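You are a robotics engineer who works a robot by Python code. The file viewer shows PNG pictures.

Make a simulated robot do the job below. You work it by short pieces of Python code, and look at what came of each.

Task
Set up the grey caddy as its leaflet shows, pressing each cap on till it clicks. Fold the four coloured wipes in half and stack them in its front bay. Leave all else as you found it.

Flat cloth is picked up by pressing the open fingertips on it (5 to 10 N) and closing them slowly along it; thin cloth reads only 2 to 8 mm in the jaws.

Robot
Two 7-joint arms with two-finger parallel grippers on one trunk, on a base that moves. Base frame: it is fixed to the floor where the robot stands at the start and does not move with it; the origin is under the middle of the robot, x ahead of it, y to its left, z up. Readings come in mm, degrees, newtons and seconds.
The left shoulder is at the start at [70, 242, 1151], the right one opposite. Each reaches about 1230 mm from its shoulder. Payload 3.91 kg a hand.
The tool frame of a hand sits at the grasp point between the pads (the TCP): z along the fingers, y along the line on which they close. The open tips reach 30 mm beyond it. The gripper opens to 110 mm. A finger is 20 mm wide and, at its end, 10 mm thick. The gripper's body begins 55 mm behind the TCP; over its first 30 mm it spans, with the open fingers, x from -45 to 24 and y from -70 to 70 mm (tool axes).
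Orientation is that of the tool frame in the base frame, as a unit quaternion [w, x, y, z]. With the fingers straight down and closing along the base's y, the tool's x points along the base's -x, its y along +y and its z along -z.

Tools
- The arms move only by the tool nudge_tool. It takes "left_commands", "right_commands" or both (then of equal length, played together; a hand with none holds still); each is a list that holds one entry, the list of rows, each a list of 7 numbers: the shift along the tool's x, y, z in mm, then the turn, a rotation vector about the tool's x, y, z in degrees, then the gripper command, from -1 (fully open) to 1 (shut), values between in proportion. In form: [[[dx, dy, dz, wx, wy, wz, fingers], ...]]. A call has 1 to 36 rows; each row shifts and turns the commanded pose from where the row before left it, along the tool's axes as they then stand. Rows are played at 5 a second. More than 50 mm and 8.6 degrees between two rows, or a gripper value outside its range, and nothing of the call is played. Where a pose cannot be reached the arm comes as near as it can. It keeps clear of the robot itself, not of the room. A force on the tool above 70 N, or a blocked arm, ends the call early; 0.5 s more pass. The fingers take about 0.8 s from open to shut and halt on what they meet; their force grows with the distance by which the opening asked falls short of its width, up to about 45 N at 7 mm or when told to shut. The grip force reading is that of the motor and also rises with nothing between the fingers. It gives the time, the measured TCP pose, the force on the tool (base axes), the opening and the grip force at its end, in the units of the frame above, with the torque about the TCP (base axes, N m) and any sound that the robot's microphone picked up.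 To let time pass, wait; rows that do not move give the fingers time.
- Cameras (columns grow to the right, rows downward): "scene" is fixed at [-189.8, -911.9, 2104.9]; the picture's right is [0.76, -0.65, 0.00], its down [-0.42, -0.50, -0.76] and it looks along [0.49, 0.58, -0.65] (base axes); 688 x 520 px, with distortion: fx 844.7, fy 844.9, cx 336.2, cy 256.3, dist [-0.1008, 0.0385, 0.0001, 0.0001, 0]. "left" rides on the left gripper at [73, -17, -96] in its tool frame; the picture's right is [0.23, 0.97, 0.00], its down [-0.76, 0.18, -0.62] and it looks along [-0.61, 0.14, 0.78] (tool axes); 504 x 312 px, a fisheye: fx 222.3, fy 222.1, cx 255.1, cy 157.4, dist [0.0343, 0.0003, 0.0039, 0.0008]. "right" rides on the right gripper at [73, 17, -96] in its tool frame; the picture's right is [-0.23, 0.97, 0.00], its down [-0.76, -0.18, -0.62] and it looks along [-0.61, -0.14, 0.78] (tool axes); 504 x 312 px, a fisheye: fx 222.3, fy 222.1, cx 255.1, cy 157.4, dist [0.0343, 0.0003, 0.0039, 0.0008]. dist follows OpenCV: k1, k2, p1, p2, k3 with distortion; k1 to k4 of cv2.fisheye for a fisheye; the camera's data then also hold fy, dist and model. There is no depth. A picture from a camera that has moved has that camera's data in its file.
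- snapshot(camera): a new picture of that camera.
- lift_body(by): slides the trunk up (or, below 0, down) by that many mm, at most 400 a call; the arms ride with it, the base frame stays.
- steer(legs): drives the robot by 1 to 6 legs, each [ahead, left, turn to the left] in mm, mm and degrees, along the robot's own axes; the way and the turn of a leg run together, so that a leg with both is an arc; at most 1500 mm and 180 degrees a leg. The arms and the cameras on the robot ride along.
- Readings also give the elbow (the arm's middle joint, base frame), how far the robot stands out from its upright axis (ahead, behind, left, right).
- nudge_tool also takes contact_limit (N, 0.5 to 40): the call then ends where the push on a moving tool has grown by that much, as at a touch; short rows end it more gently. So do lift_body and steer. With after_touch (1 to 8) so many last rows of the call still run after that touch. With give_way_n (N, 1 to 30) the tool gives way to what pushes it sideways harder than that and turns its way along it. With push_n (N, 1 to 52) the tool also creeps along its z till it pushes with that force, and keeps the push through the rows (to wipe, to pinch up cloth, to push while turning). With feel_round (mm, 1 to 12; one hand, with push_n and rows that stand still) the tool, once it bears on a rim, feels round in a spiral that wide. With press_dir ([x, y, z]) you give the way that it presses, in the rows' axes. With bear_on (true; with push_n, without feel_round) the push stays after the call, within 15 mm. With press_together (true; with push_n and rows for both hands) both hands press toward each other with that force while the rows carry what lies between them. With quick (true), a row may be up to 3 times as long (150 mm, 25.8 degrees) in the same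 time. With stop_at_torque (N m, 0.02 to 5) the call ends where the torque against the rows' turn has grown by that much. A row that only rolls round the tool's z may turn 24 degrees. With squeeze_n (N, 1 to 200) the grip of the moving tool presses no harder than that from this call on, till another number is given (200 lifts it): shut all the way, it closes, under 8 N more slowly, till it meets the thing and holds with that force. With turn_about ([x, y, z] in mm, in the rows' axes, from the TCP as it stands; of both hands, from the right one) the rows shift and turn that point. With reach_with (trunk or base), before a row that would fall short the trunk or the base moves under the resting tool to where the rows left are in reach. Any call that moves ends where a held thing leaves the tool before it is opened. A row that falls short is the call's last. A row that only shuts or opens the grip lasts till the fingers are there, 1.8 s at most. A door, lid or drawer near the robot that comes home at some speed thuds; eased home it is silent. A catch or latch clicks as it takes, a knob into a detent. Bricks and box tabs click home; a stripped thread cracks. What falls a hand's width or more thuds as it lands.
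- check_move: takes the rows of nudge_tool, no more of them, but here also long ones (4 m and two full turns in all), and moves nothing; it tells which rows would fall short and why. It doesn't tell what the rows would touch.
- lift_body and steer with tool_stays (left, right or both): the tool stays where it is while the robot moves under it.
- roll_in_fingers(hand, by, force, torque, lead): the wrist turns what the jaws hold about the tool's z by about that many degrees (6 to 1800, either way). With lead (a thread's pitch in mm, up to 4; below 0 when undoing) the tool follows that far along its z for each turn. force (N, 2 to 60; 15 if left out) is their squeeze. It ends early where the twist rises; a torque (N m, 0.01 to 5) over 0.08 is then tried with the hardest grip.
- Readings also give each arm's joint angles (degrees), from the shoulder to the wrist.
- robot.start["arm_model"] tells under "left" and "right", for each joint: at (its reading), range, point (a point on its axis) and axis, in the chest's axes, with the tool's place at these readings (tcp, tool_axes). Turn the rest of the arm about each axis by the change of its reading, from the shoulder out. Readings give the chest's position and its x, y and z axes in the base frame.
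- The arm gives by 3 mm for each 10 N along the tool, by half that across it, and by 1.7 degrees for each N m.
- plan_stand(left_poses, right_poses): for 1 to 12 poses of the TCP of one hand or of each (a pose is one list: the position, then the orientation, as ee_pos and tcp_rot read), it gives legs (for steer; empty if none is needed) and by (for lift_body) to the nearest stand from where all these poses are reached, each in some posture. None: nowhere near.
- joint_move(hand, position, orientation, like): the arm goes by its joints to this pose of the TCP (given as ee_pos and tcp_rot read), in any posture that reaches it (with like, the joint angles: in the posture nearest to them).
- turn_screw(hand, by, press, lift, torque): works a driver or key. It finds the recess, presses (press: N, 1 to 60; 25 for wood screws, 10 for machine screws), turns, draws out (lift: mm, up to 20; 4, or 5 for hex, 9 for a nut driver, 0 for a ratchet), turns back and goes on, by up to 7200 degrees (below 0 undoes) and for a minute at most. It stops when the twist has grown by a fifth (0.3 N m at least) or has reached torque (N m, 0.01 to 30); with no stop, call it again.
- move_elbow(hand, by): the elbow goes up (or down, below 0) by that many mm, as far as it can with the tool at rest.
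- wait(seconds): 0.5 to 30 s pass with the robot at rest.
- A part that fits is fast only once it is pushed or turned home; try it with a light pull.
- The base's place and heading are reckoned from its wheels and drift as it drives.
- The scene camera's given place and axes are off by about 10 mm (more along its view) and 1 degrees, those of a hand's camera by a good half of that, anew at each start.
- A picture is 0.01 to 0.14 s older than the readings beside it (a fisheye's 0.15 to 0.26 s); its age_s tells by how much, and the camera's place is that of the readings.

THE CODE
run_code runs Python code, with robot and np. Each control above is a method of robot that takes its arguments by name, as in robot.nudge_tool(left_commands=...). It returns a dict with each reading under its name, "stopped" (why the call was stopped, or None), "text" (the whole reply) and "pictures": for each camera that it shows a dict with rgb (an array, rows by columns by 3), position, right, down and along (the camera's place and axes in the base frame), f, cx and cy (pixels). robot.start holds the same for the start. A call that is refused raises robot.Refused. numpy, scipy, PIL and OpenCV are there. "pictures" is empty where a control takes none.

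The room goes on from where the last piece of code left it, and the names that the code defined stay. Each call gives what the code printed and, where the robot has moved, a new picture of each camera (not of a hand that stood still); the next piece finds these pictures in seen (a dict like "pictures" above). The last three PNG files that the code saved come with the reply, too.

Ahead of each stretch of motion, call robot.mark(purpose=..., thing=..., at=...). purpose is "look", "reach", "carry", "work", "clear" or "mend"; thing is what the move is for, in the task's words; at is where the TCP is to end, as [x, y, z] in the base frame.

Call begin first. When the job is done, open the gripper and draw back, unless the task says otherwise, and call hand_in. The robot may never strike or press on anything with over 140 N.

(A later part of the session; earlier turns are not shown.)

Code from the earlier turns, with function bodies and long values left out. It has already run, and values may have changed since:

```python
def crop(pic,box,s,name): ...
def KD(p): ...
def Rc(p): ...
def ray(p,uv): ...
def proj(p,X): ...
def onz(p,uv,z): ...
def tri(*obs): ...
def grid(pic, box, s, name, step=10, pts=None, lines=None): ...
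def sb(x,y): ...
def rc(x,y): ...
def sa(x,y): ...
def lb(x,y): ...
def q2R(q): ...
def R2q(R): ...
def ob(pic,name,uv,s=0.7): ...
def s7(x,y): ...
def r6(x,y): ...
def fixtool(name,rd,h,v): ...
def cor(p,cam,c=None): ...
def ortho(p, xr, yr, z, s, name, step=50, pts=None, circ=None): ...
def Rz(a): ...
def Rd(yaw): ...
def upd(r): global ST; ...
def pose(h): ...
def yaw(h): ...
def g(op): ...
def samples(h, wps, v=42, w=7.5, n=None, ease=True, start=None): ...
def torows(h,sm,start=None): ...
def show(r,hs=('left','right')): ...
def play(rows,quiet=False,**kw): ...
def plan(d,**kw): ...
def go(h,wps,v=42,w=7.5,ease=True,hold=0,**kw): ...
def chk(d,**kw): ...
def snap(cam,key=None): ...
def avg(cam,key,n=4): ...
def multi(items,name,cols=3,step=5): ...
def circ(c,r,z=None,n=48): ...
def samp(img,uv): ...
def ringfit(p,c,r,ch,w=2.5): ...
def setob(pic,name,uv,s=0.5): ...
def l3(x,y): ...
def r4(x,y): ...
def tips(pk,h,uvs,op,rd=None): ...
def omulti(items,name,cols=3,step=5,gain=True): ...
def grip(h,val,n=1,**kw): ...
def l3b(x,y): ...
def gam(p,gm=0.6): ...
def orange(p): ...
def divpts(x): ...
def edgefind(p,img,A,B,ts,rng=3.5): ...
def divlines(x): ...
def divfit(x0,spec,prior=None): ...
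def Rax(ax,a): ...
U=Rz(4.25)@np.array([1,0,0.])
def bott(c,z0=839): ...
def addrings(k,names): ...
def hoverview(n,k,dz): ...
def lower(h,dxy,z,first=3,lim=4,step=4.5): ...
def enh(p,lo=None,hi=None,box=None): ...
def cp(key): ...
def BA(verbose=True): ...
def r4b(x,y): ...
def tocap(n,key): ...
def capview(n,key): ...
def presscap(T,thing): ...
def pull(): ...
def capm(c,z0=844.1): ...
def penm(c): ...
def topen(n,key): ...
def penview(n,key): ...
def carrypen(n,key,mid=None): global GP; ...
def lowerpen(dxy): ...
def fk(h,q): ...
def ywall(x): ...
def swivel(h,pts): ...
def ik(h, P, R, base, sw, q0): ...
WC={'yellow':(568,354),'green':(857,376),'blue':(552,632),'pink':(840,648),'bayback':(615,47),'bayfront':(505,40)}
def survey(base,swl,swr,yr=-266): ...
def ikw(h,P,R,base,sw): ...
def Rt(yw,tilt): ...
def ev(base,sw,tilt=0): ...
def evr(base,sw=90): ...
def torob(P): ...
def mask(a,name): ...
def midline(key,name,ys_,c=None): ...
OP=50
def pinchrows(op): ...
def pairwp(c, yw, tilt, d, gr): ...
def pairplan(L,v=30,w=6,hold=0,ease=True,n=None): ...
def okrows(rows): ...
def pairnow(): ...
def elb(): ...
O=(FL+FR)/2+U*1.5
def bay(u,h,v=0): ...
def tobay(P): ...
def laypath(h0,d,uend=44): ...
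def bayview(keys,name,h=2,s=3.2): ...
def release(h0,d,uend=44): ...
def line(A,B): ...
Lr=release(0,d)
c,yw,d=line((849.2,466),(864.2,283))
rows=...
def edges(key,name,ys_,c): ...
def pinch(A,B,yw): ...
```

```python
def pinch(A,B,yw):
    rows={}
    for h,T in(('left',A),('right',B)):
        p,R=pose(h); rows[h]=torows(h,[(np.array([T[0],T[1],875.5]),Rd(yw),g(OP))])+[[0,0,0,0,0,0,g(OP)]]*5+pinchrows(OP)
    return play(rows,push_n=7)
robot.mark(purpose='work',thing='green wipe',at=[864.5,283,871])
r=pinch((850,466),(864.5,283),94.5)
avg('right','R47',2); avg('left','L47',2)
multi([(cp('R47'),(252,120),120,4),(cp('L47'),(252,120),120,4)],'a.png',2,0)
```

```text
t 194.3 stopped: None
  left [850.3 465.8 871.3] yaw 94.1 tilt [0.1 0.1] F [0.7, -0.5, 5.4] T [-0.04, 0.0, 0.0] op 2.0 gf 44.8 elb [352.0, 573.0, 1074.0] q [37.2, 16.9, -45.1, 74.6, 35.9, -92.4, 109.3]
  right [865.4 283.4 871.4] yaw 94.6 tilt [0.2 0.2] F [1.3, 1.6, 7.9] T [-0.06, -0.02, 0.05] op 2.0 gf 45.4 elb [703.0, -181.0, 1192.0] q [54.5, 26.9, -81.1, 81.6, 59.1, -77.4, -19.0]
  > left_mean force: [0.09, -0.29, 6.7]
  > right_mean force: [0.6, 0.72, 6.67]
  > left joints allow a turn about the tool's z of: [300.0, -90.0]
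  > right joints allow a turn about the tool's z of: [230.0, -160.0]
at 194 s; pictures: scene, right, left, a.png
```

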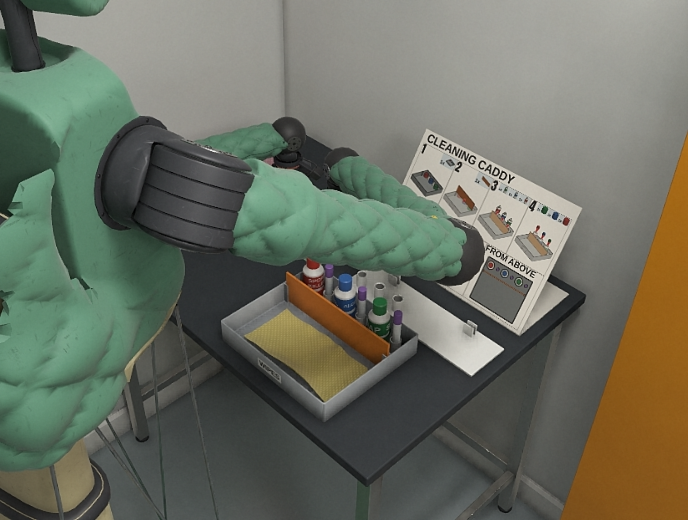

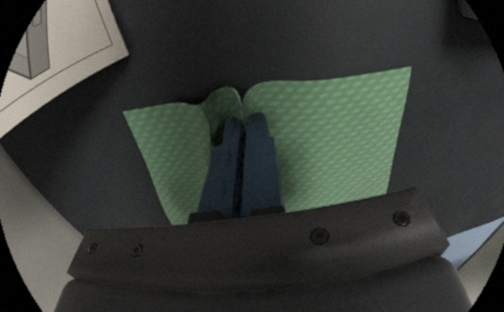

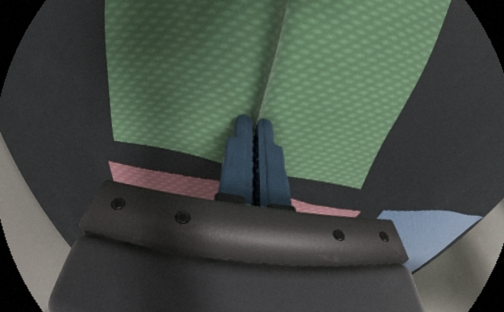

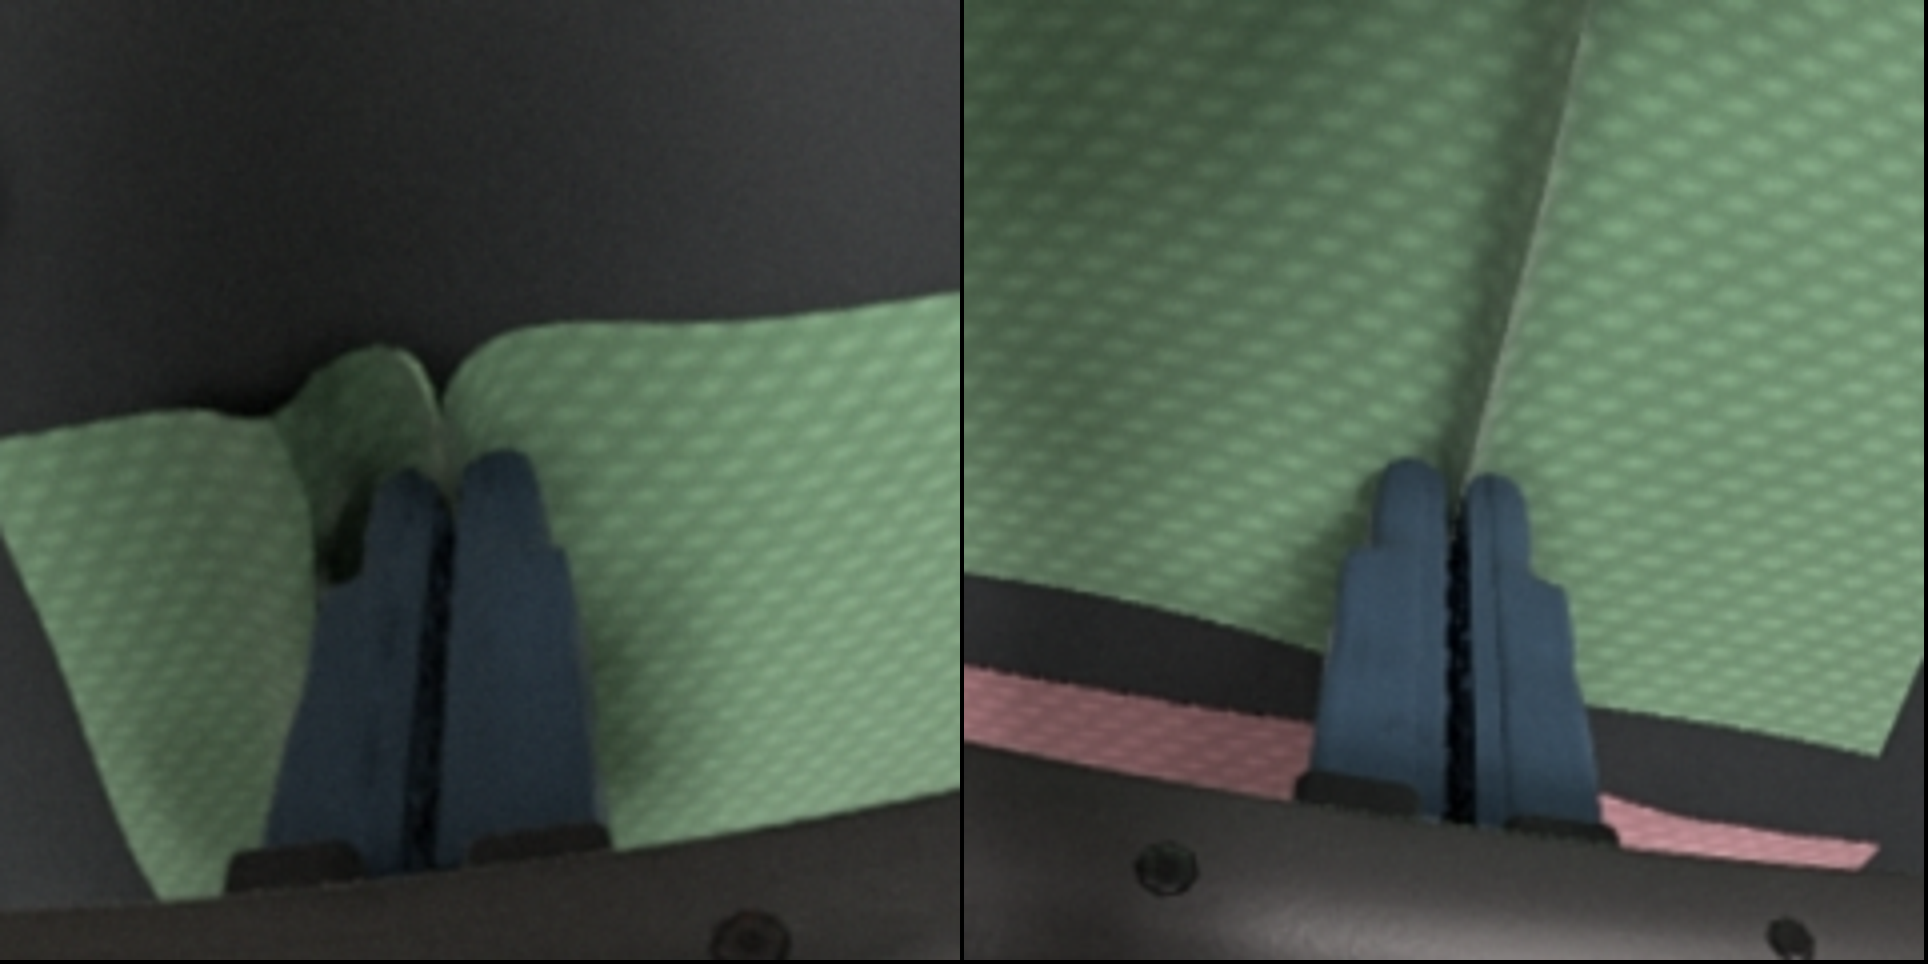

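```python
c,yw,d=pairnow(); print(c,yw,d)
rows=pairplan([(c+[0,0,60],yw,2,d,1),(c+[-25,0,150],yw,8,d,1),(np.array([640,365,1021.]),94.3,12,d,1)],v=24,hold=3)
if okrows(rows): r=play(rows); elb()
avg('right','R48',2); avg('left','L48',2); avg('scene','S48',2)
multi([(cp('R48'),(252,120),120,4),(cp('L48'),(252,120),120,4)],'a.png',2,0)
```

```text
[857.91 374.67 841.35] 94.74622345622606 91.4916074434445
20 every row is in reach
t 199.4 stopped: None
  left [ 626.5  455.  1049.3] yaw 94.6 tilt [11.9  1. ] F [0.2, -0.7, -0.2] T [-0.07, 0.03, -0.01] op 1.8 gf 44.4 elb [168.0, 674.0, 1064.0] q [22.1, 34.7, -36.8, 123.0, 37.3, -103.6, 124.3]
  right [ 641.1  273.3 1050.9] yaw 94.3 tilt [11.3  0.7] F [0.4, 0.9, 0.5] T [0.0, 0.09, 0.01] op 2.0 gf 44.6 elb [712.0, -219.0, 1216.0] q [56.7, 31.4, -83.2, 121.7, 48.4, -97.7, 11.6]
  > left_mean force: [0.27, -0.46, -0.11]
  > right_mean force: [0.36, 0.75, 0.4]
  > left joints allow a turn about the tool's z of: [330.0, -70.0]
  > right joints allow a turn about the tool's z of: [180.0, -210.0]
left elbow to wall 93 swivel 46
at 199 s; pictures: scene, right, left, a.png
```

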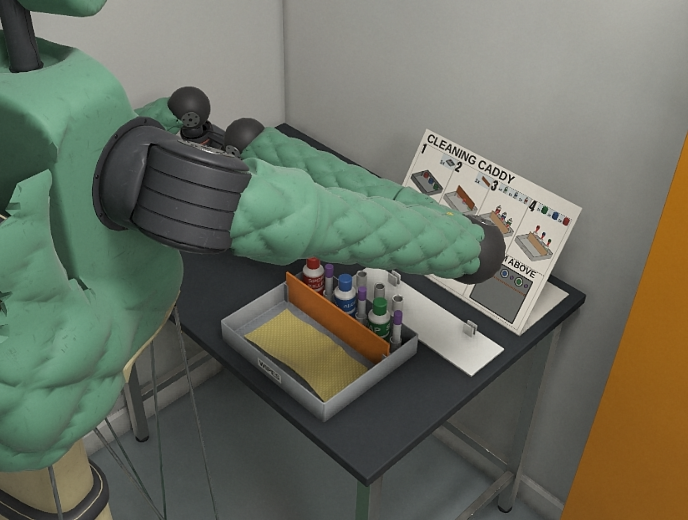

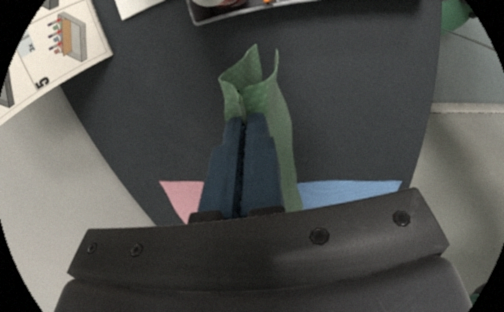

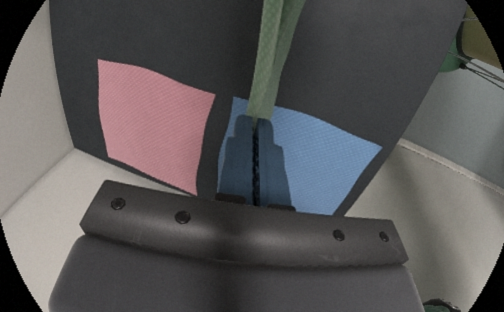

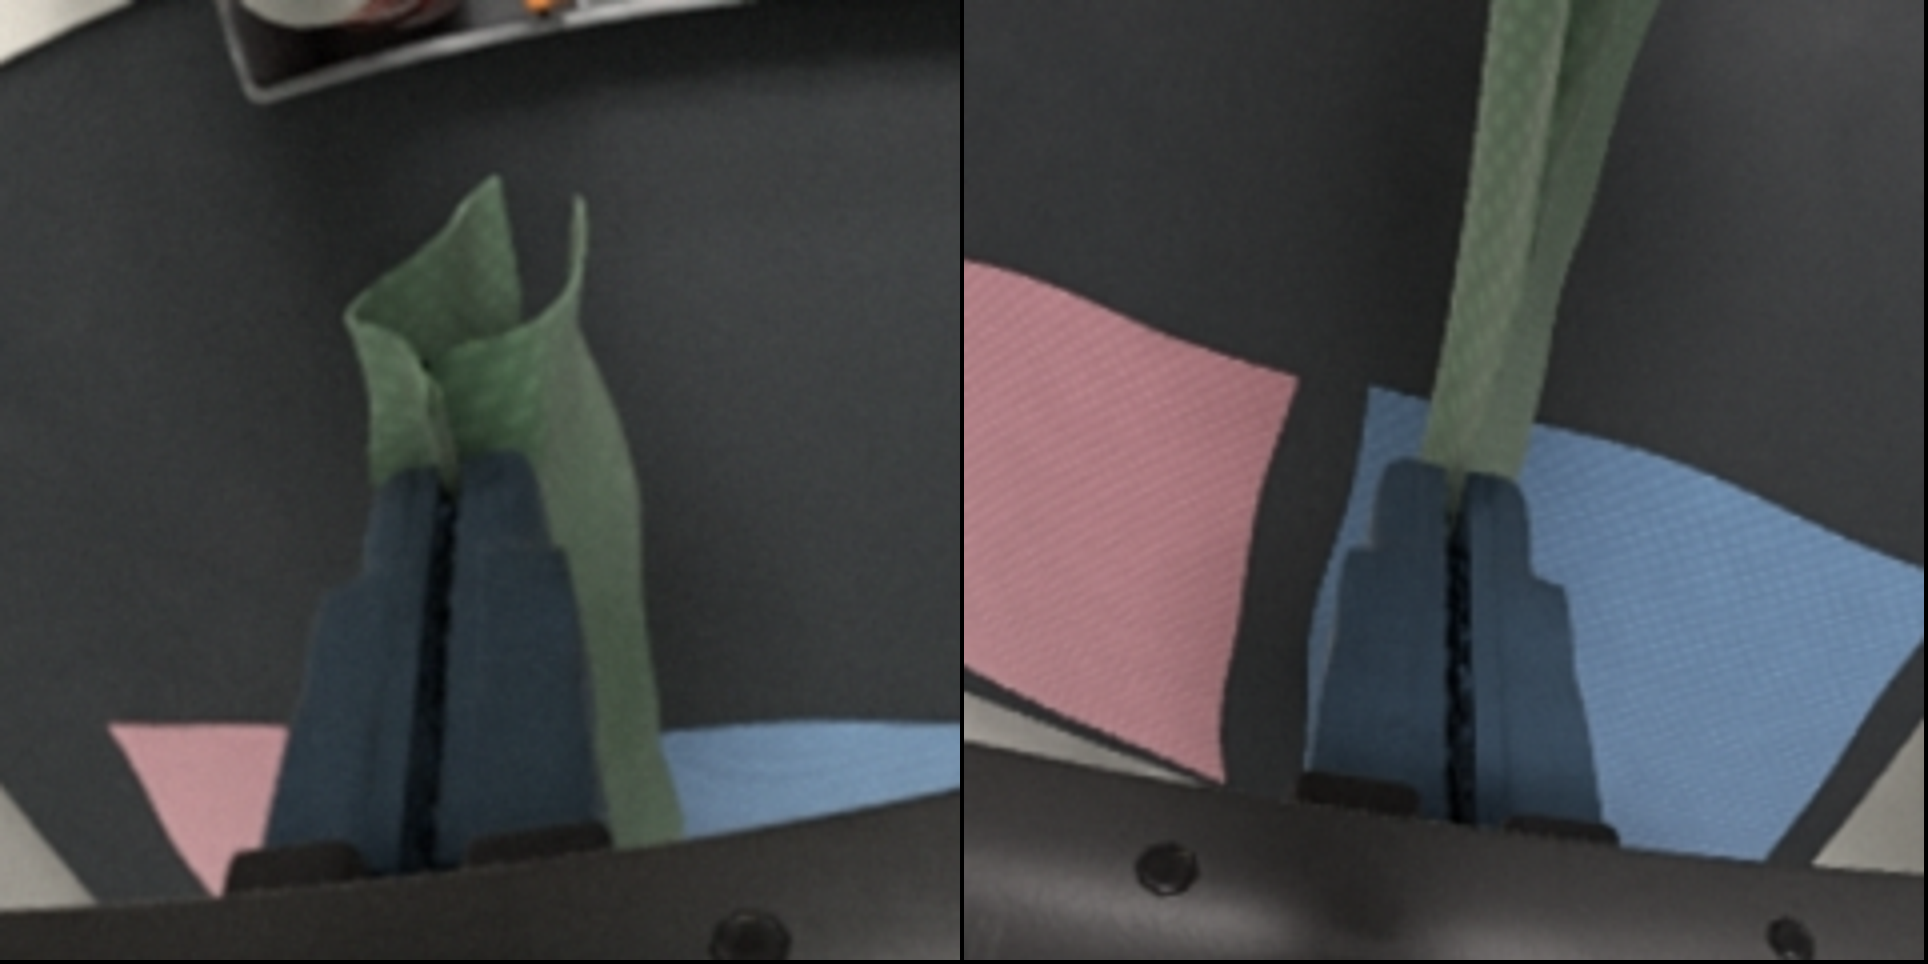

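```python
c,yw,d=pairnow(); print(d)
d=d+1.2
robot.mark(purpose='carry',thing='green wipe',at=list(map(float,bay(44,40,-92))))
rows=pairplan([(bay(130,180,215),94.25,12,d,1),(bay(122,179,130),94.25,12,d,1),(bay(135,172,20),94.25,12,d,1),(bay(157,140,0),94.25,12,d,1)],v=26,hold=3)
if okrows(rows): r=play(rows); elb()
avg('right','R49',2); avg('left','L49',2); avg('scene','S49',3)
multi([(cp('R49'),(252,100),100,5),(cp('L49'),(252,100),100,5)],'a.png',2,20)
grid(cp('S49'),(260,250,410,380),8,'b.png',10)
```

```text
91.21217899825072
19 every row is in reach
t 203.3 stopped: None
  left [ 620.2  138.4 1011.6] yaw 94.1 tilt [11.8  0.7] F [0.5, -3.2, -0.2] T [-0.14, 0.04, -0.01] op 1.8 gf 44.9 elb [269.0, 475.0, 989.0] q [22.9, 10.6, -58.5, 118.4, 18.1, -111.0, 140.0]
  right [ 634.7  -45.4 1011.4] yaw 94.4 tilt [12.   1.2] F [0.1, 3.4, 0.2] T [0.11, 0.08, 0.04] op 2.0 gf 45.1 elb [572.0, -531.0, 1332.0] q [48.4, 69.9, -86.6, 137.9, 40.6, -77.1, 0.3]
  > left_mean force: [0.68, -3.1, -0.21]
  > right_mean force: [0.23, 3.4, 0.08]
  > left joints allow a turn about the tool's z of: [360.0, -60.0]
  > right joints allow a turn about the tool's z of: [180.0, -180.0]
left elbow to wall 299 swivel 29
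at 204 s; pictures: scene, right, left, b.png
```

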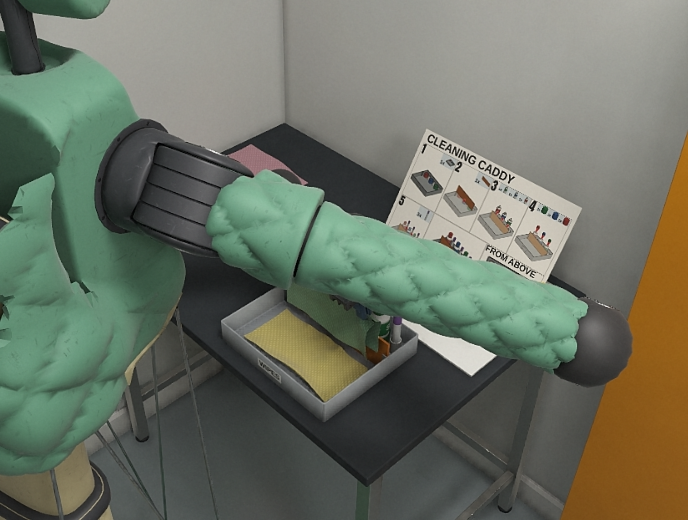

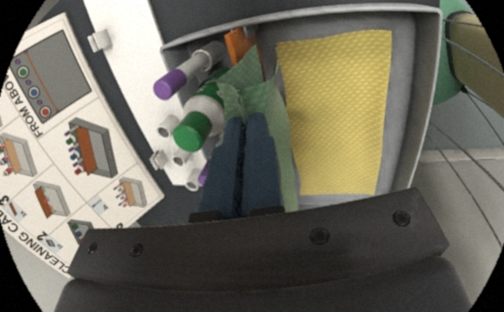

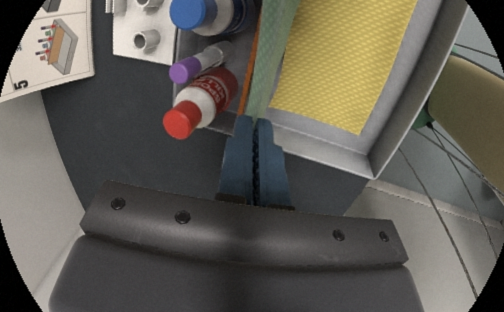

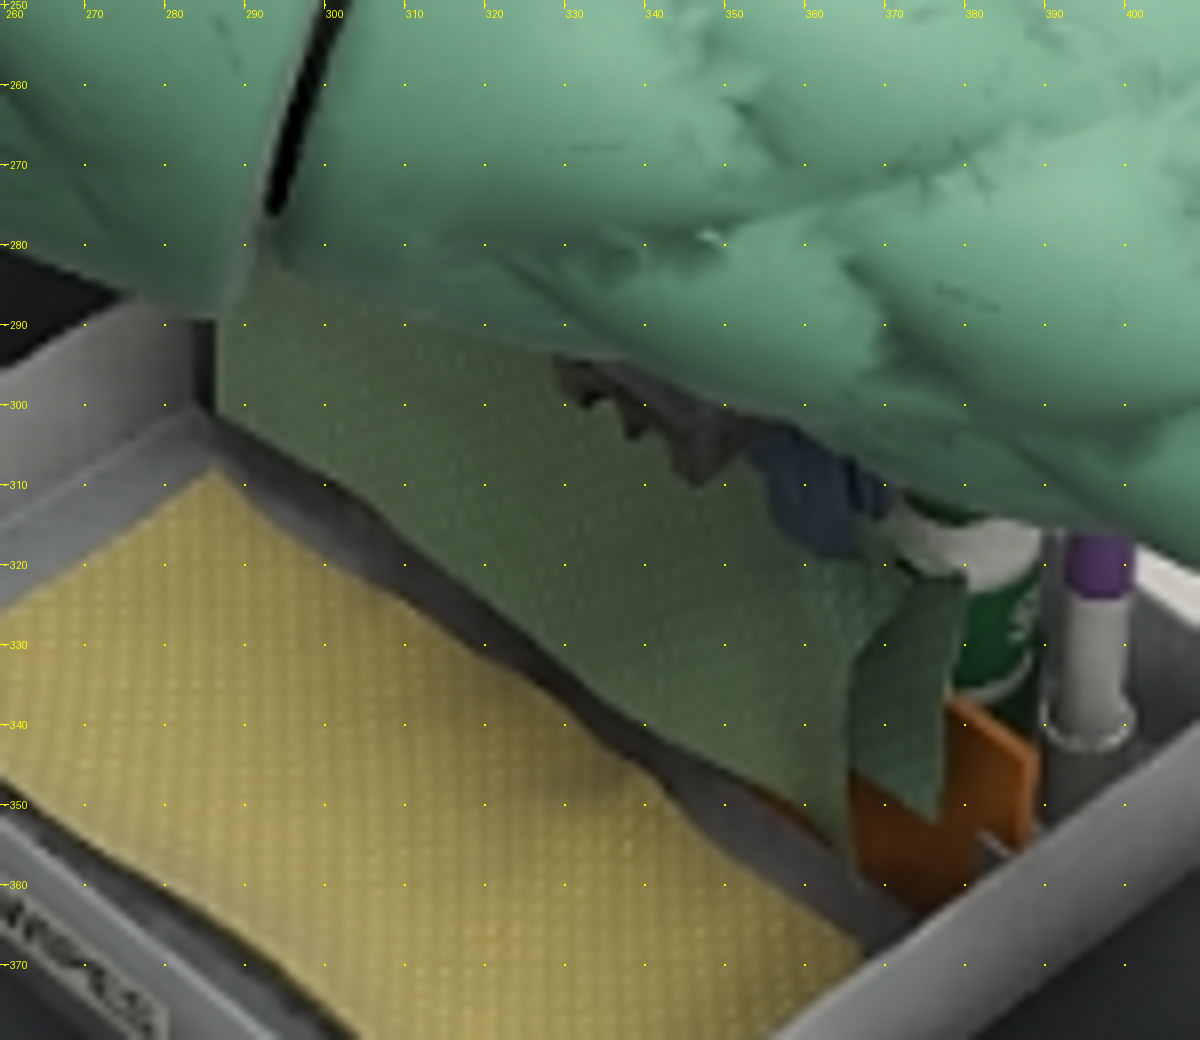

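```python
grid(gam(cp('R49'),.8),(205,25,315,135),10,'a.png',10)
for a,b in [((256,44),(376.3,352.2)),((277,62),(367,360))]:
    X,e=tri((cp('R49'),a),(cp('S49'),b)); print(tobay(X),e)
print(tobay(pairnow()[0]))
```

```text
[ 163.71 -130.43   51.04] [0.1, 0.1]
[ 157.29 -105.79   16.3 ] [5.3, 5.3]
[157.    -2.83 139.16]
at 204 s; pictures: a.png
```

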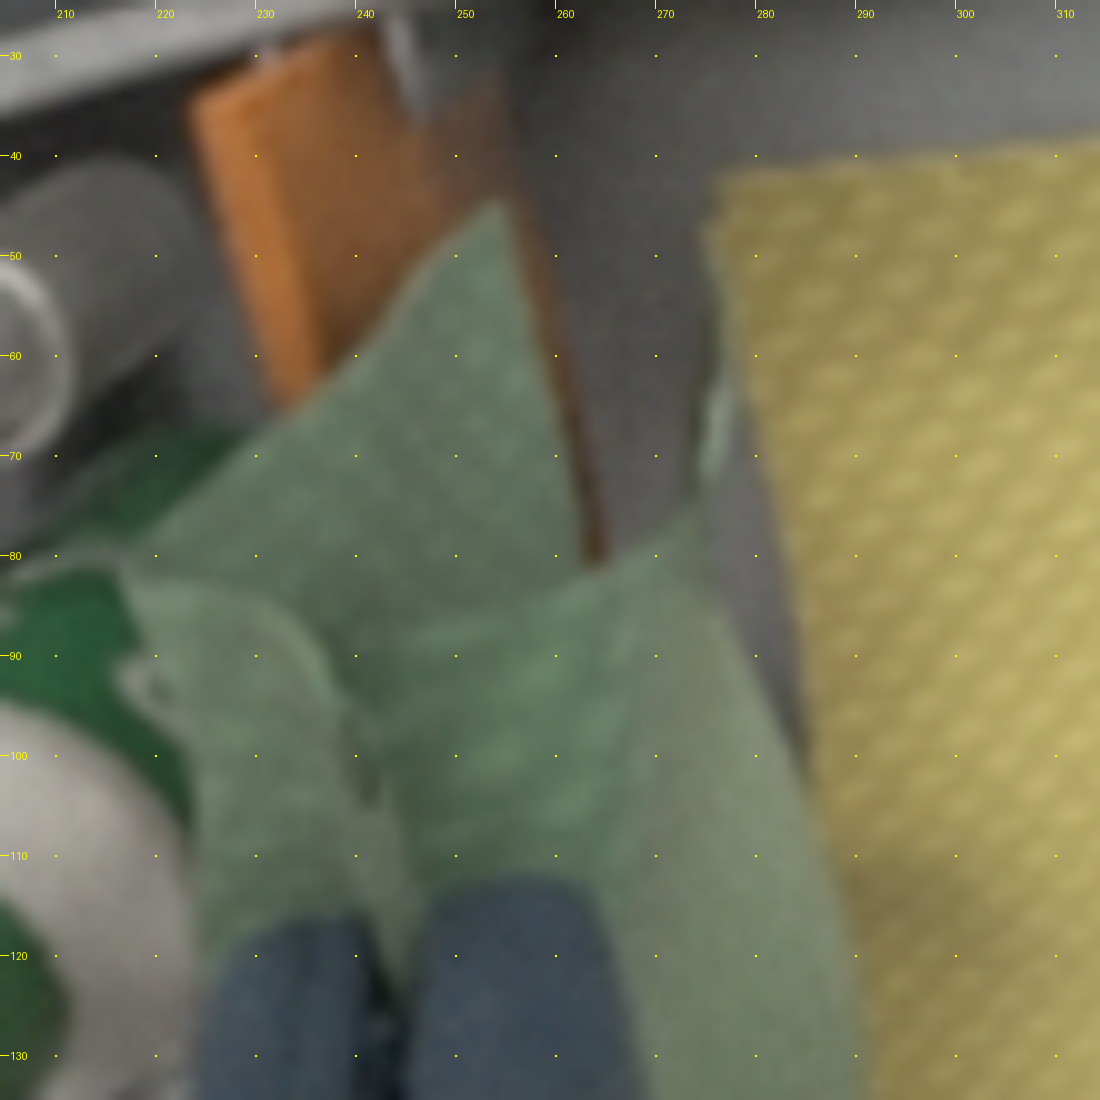

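```python
for a,b in [((275,47.5),(367,360))]:
    X,e=tri((cp('R49'),a),(cp('S49'),b)); print(tobay(X),e)
# front layer's lower edge on the plane u=160
def onu(p,uv,u):
    d_=ray(p,uv); t=(u-(p['position']-O)@U)/(d_@U); return tobay(p['position']+d_*t)
for uv in [(286.3,301),(305,312),(325,328),(340,341),(355,349),(367,360)]: print(onu(cp('S49'),uv,160))
print('yellow'); 
for uv in [(205+340/4,220+338/4),(205+670/4,220+568/4)]: print(onu(cp('S43'),uv,163))
ortho(cp('R47'),(720,1010),(220,420),841,4,'a.png',25)
ortho(cp('L47'),(720,1010),(380,540),841,4,'b.png',25)
ortho(cp('R41'),(430,720),(200,400),841,4,'c.png',25)
```

```text
[ 150.8  -119.45   29.54] [0.7, 0.7]
[160.   133.11  15.73]
[160.    73.29  23.79]
[160.    11.87  19.73]
[160.   -32.93  13.85]
[160.   -76.14  22.33]
[ 160.   -110.42   16.  ]
yellow
[163.   124.63   9.11]
[ 163.   -122.84   17.44]
at 204 s; pictures: a.png, b.png, c.png
```

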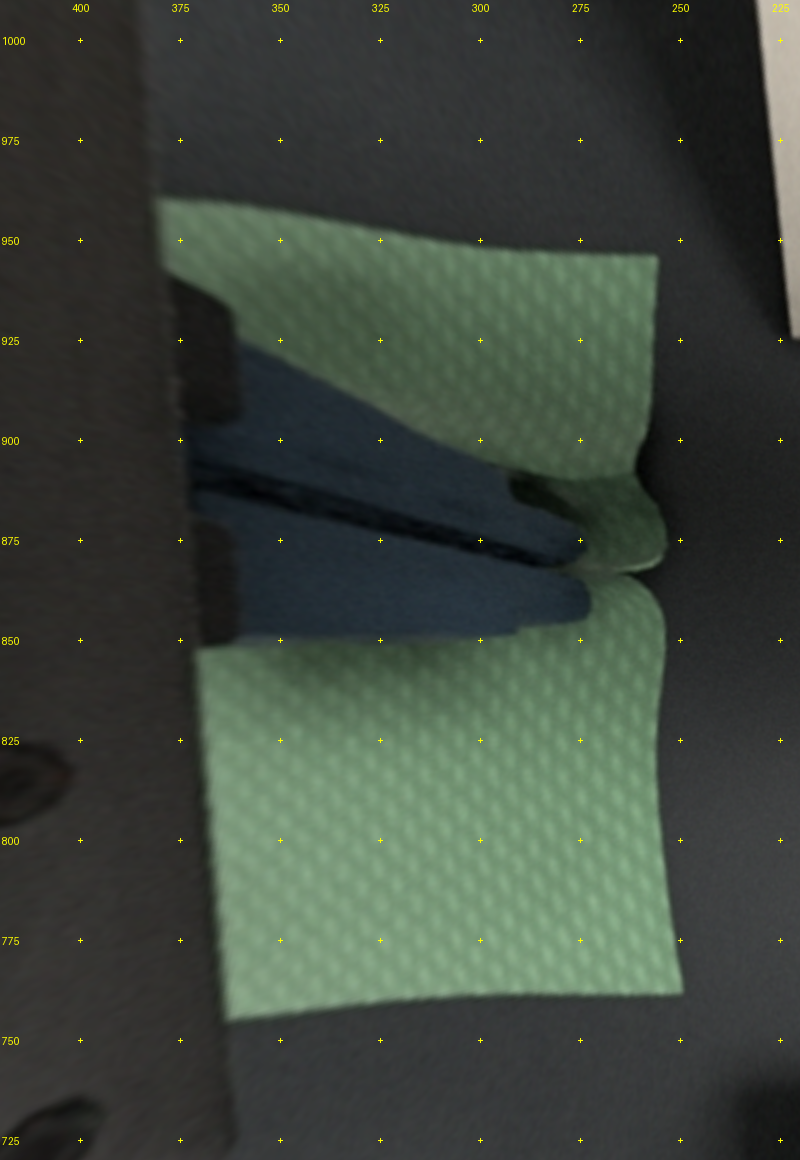

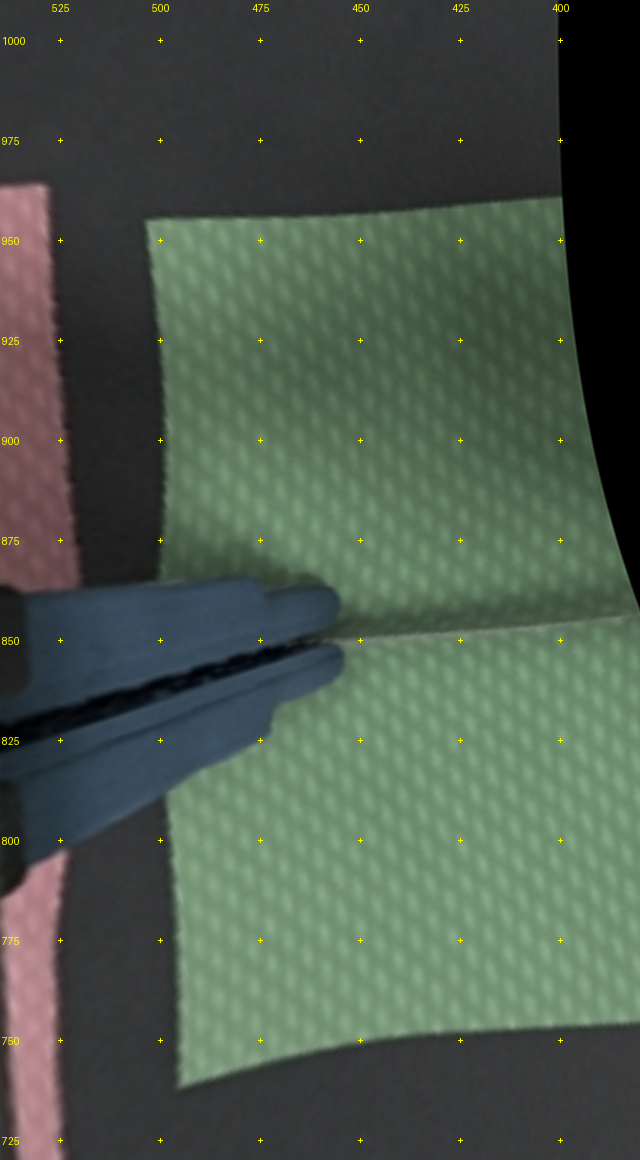

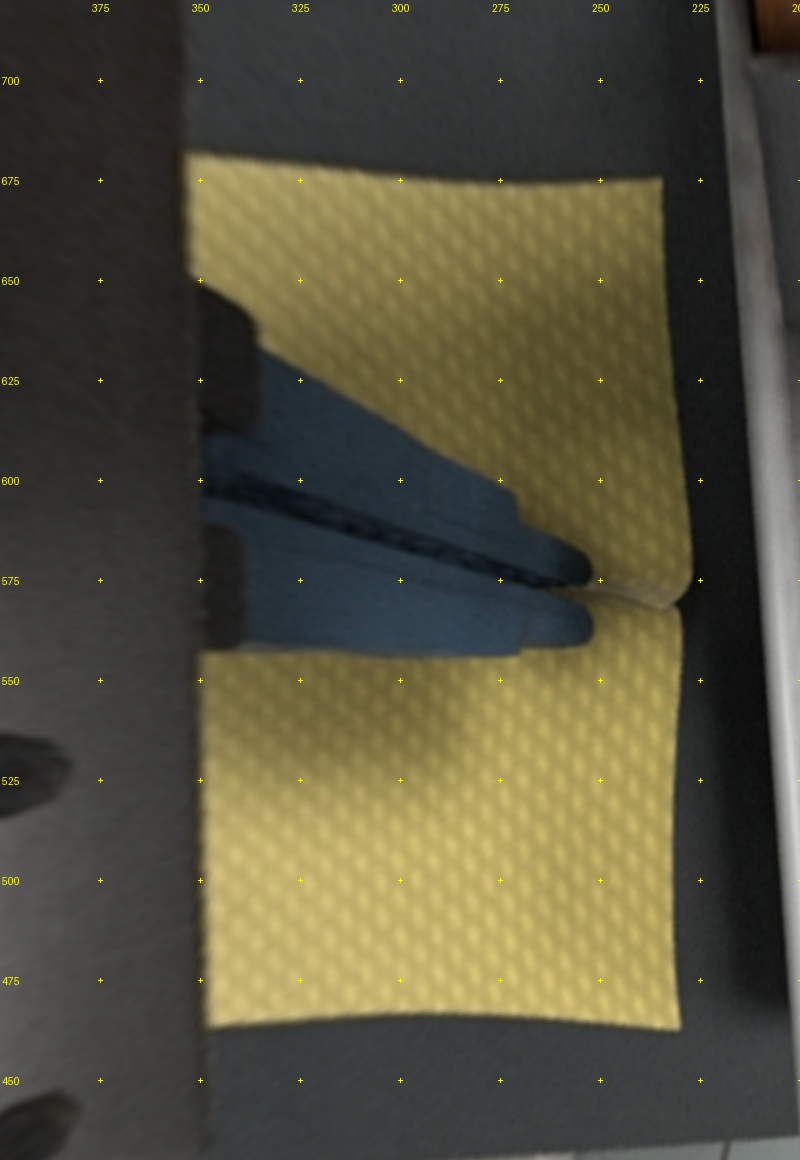

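```python
def laypath(h0,d,uend=44):
    return [(bay(165,122+h0),94.25,12,d,1),(bay(155,108+h0),94.25,12,d,1),(bay(124,80+h0),94.25,12,d,1),(bay(82,41+h0),94.25,11,d,1),(bay(uend,7+h0),94.25,10,d,1)]
c,yw,dn=pairnow(); print(dn,d)
rows=pairplan(laypath(4,dn-.2,43),v=10,hold=2)
if okrows(rows): r=play(rows); elb()
avg('right','R50',2); avg('left','L50',2); avg('scene','S50',2)
bayview(['R50','L50'],'a.png',h=6)
grid(gam(cp('R50'),.8),(90,50,300,240),5,'b.png',0)
```

```text
92.05205162888926 92.41217899825072
22 every row is in reach
t 208.2 stopped: None
  left [507.  133.9 883.7] yaw 94.1 tilt [10.1  0.9] F [0.7, -3.0, 0.0] T [-0.14, 0.04, -0.02] op 1.8 gf 45.0 elb [150.0, 504.0, 967.0] q [12.1, 18.2, -65.4, 118.8, 10.6, -100.3, 143.0]
  right [521.2 -49.5 882.9] yaw 94.3 tilt [10.3  0.7] F [0.2, 3.5, 0.4] T [0.05, 0.07, 0.03] op 2.0 gf 45.0 elb [553.0, -511.0, 1256.0] q [35.7, 64.1, -95.0, 134.5, 21.9, -74.0, 10.3]
  > left_mean force: [0.77, -2.93, -0.02]
  > right_mean force: [0.18, 3.38, 0.41]
  > left joints allow a turn about the tool's z of: [360.0, -60.0]
  > right joints allow a turn about the tool's z of: [250.0, -210.0]
left elbow to wall 261 swivel 26
at 208 s; pictures: scene, right, left, a.png, b.png
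```

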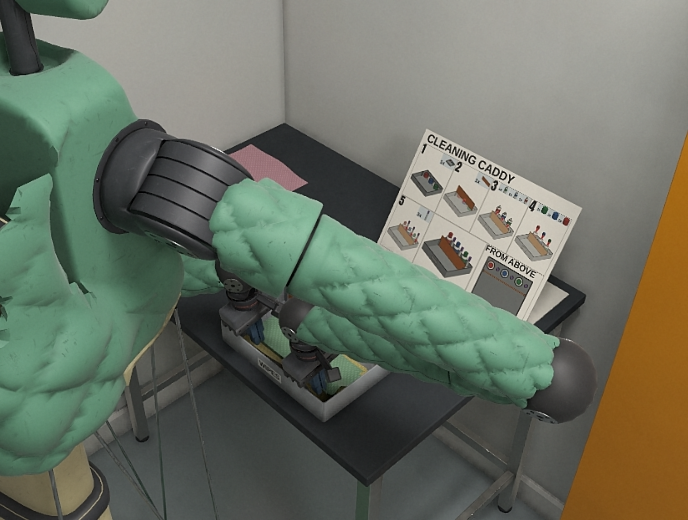

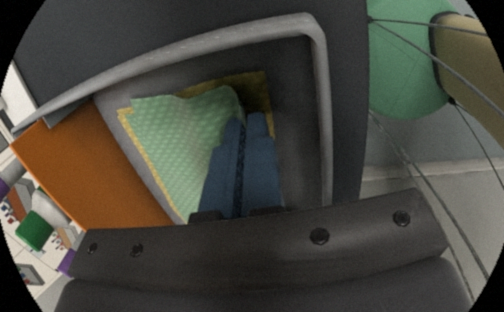

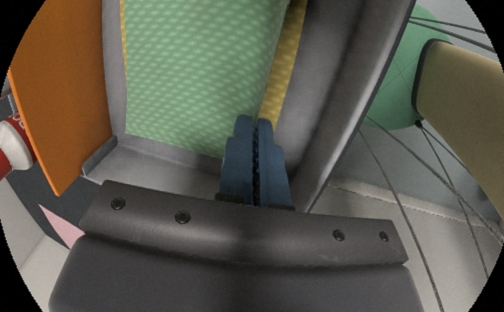

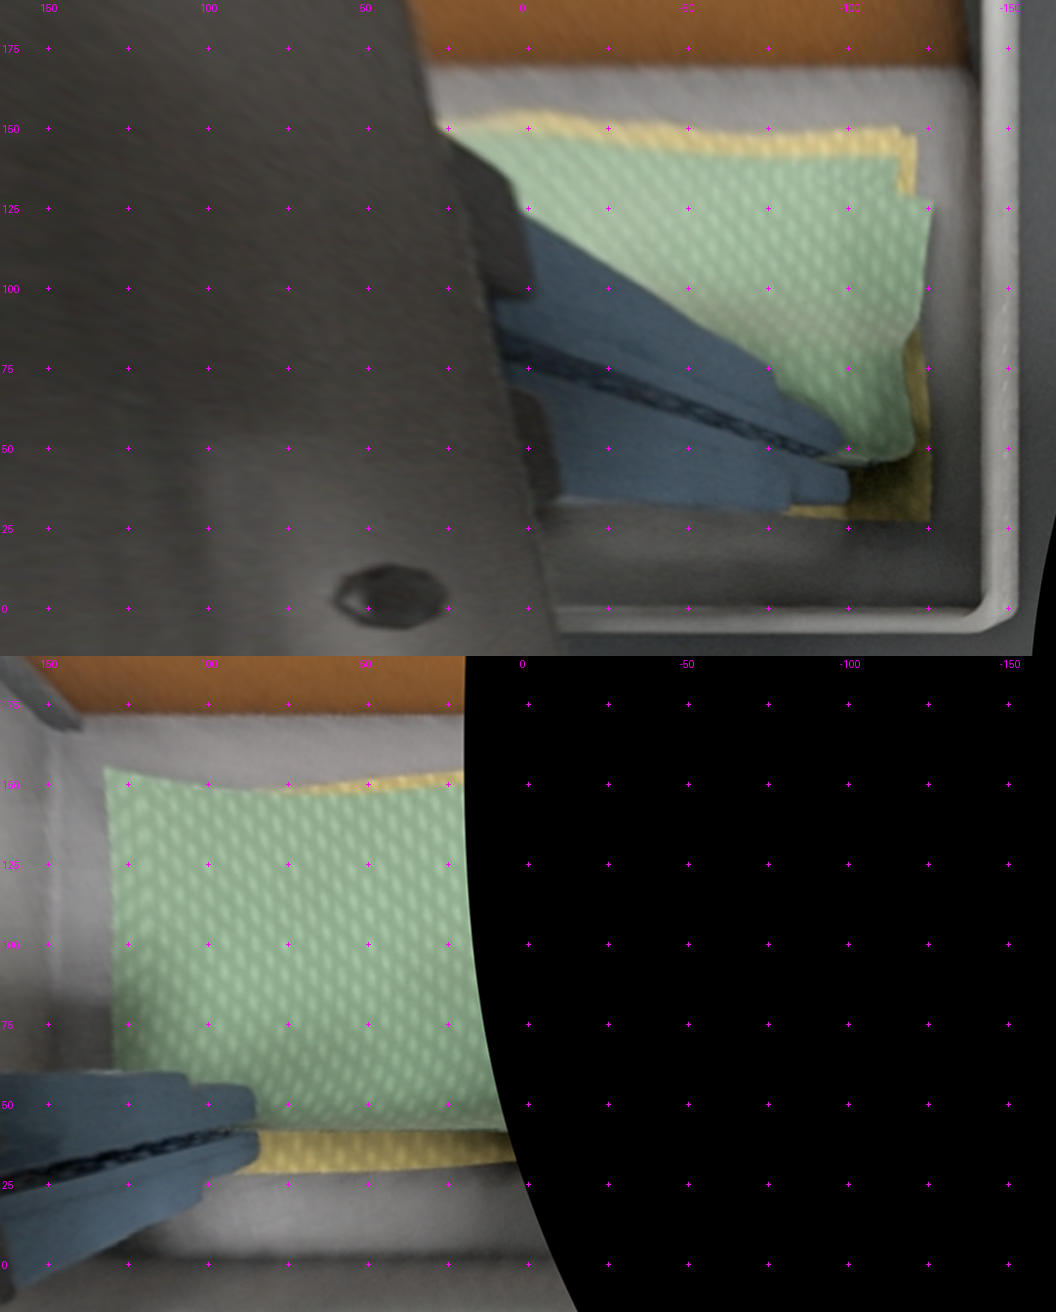

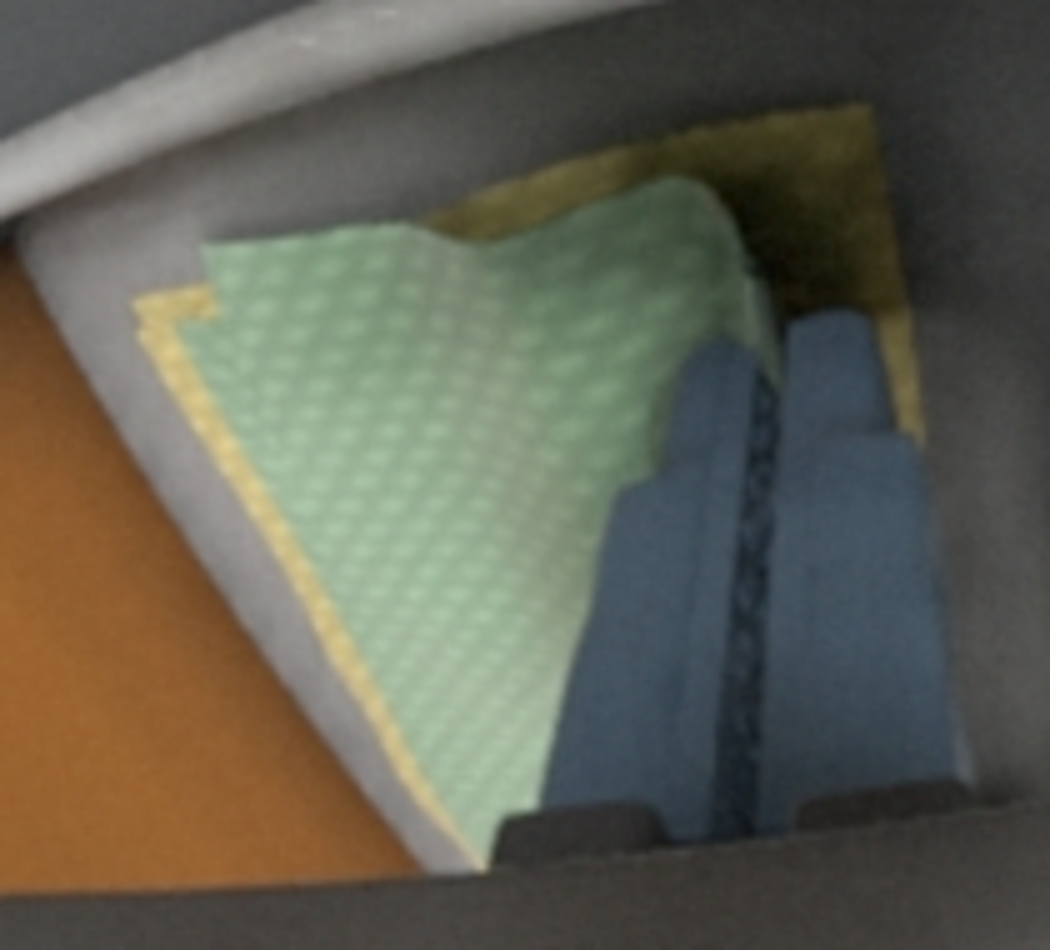

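```python
robot.mark(purpose='clear',thing='green wipe',at=list(map(float,bay(40,120,-92))))
c,yw,d=pairnow()
Lr=release(4,d,43)
rows=pairplan(Lr,v=18,hold=2); r=play(rows)
avg('right','R51',3); avg('left','L51',3); avg('scene','S51',3)
bayview(['R51','L51'],'a.png',h=6)
grid(gam(cp('R51'),.8),(130,25,310,220),6,'b.png',0)
grid(gam(cp('S51'),.8),(230,300,390,410),7,'c.png',0)
```

```text
t 211.6 stopped: None
  left [503.9 132.5 966.9] yaw 94.6 tilt [9.9 1. ] F [0.1, 0.4, -0.1] T [-0.07, -0.01, 0.0] op 22.8 gf 0.1 elb [177.0, 495.0, 968.0] q [14.3, 16.2, -63.9, 126.0, 12.9, -110.4, 144.3]
  right [517.6 -51.7 966.2] yaw 93.8 tilt [9.7 0.8] F [0.5, 0.2, 0.4] T [-0.03, 0.06, -0.01] op 23.0 gf 0.0 elb [555.0, -529.0, 1294.0] q [39.9, 68.0, -93.0, 143.0, 28.1, -78.9, 10.1]
  > left_mean force: [0.15, 0.04, -0.27]
  > right_mean force: [0.44, 0.21, 0.53]
  > left joints allow a turn about the tool's z of: [360.0, -60.0]
  > right joints allow a turn about the tool's z of: [250.0, -200.0]
at 212 s; pictures: scene, right, left, a.png, b.png, c.png
```

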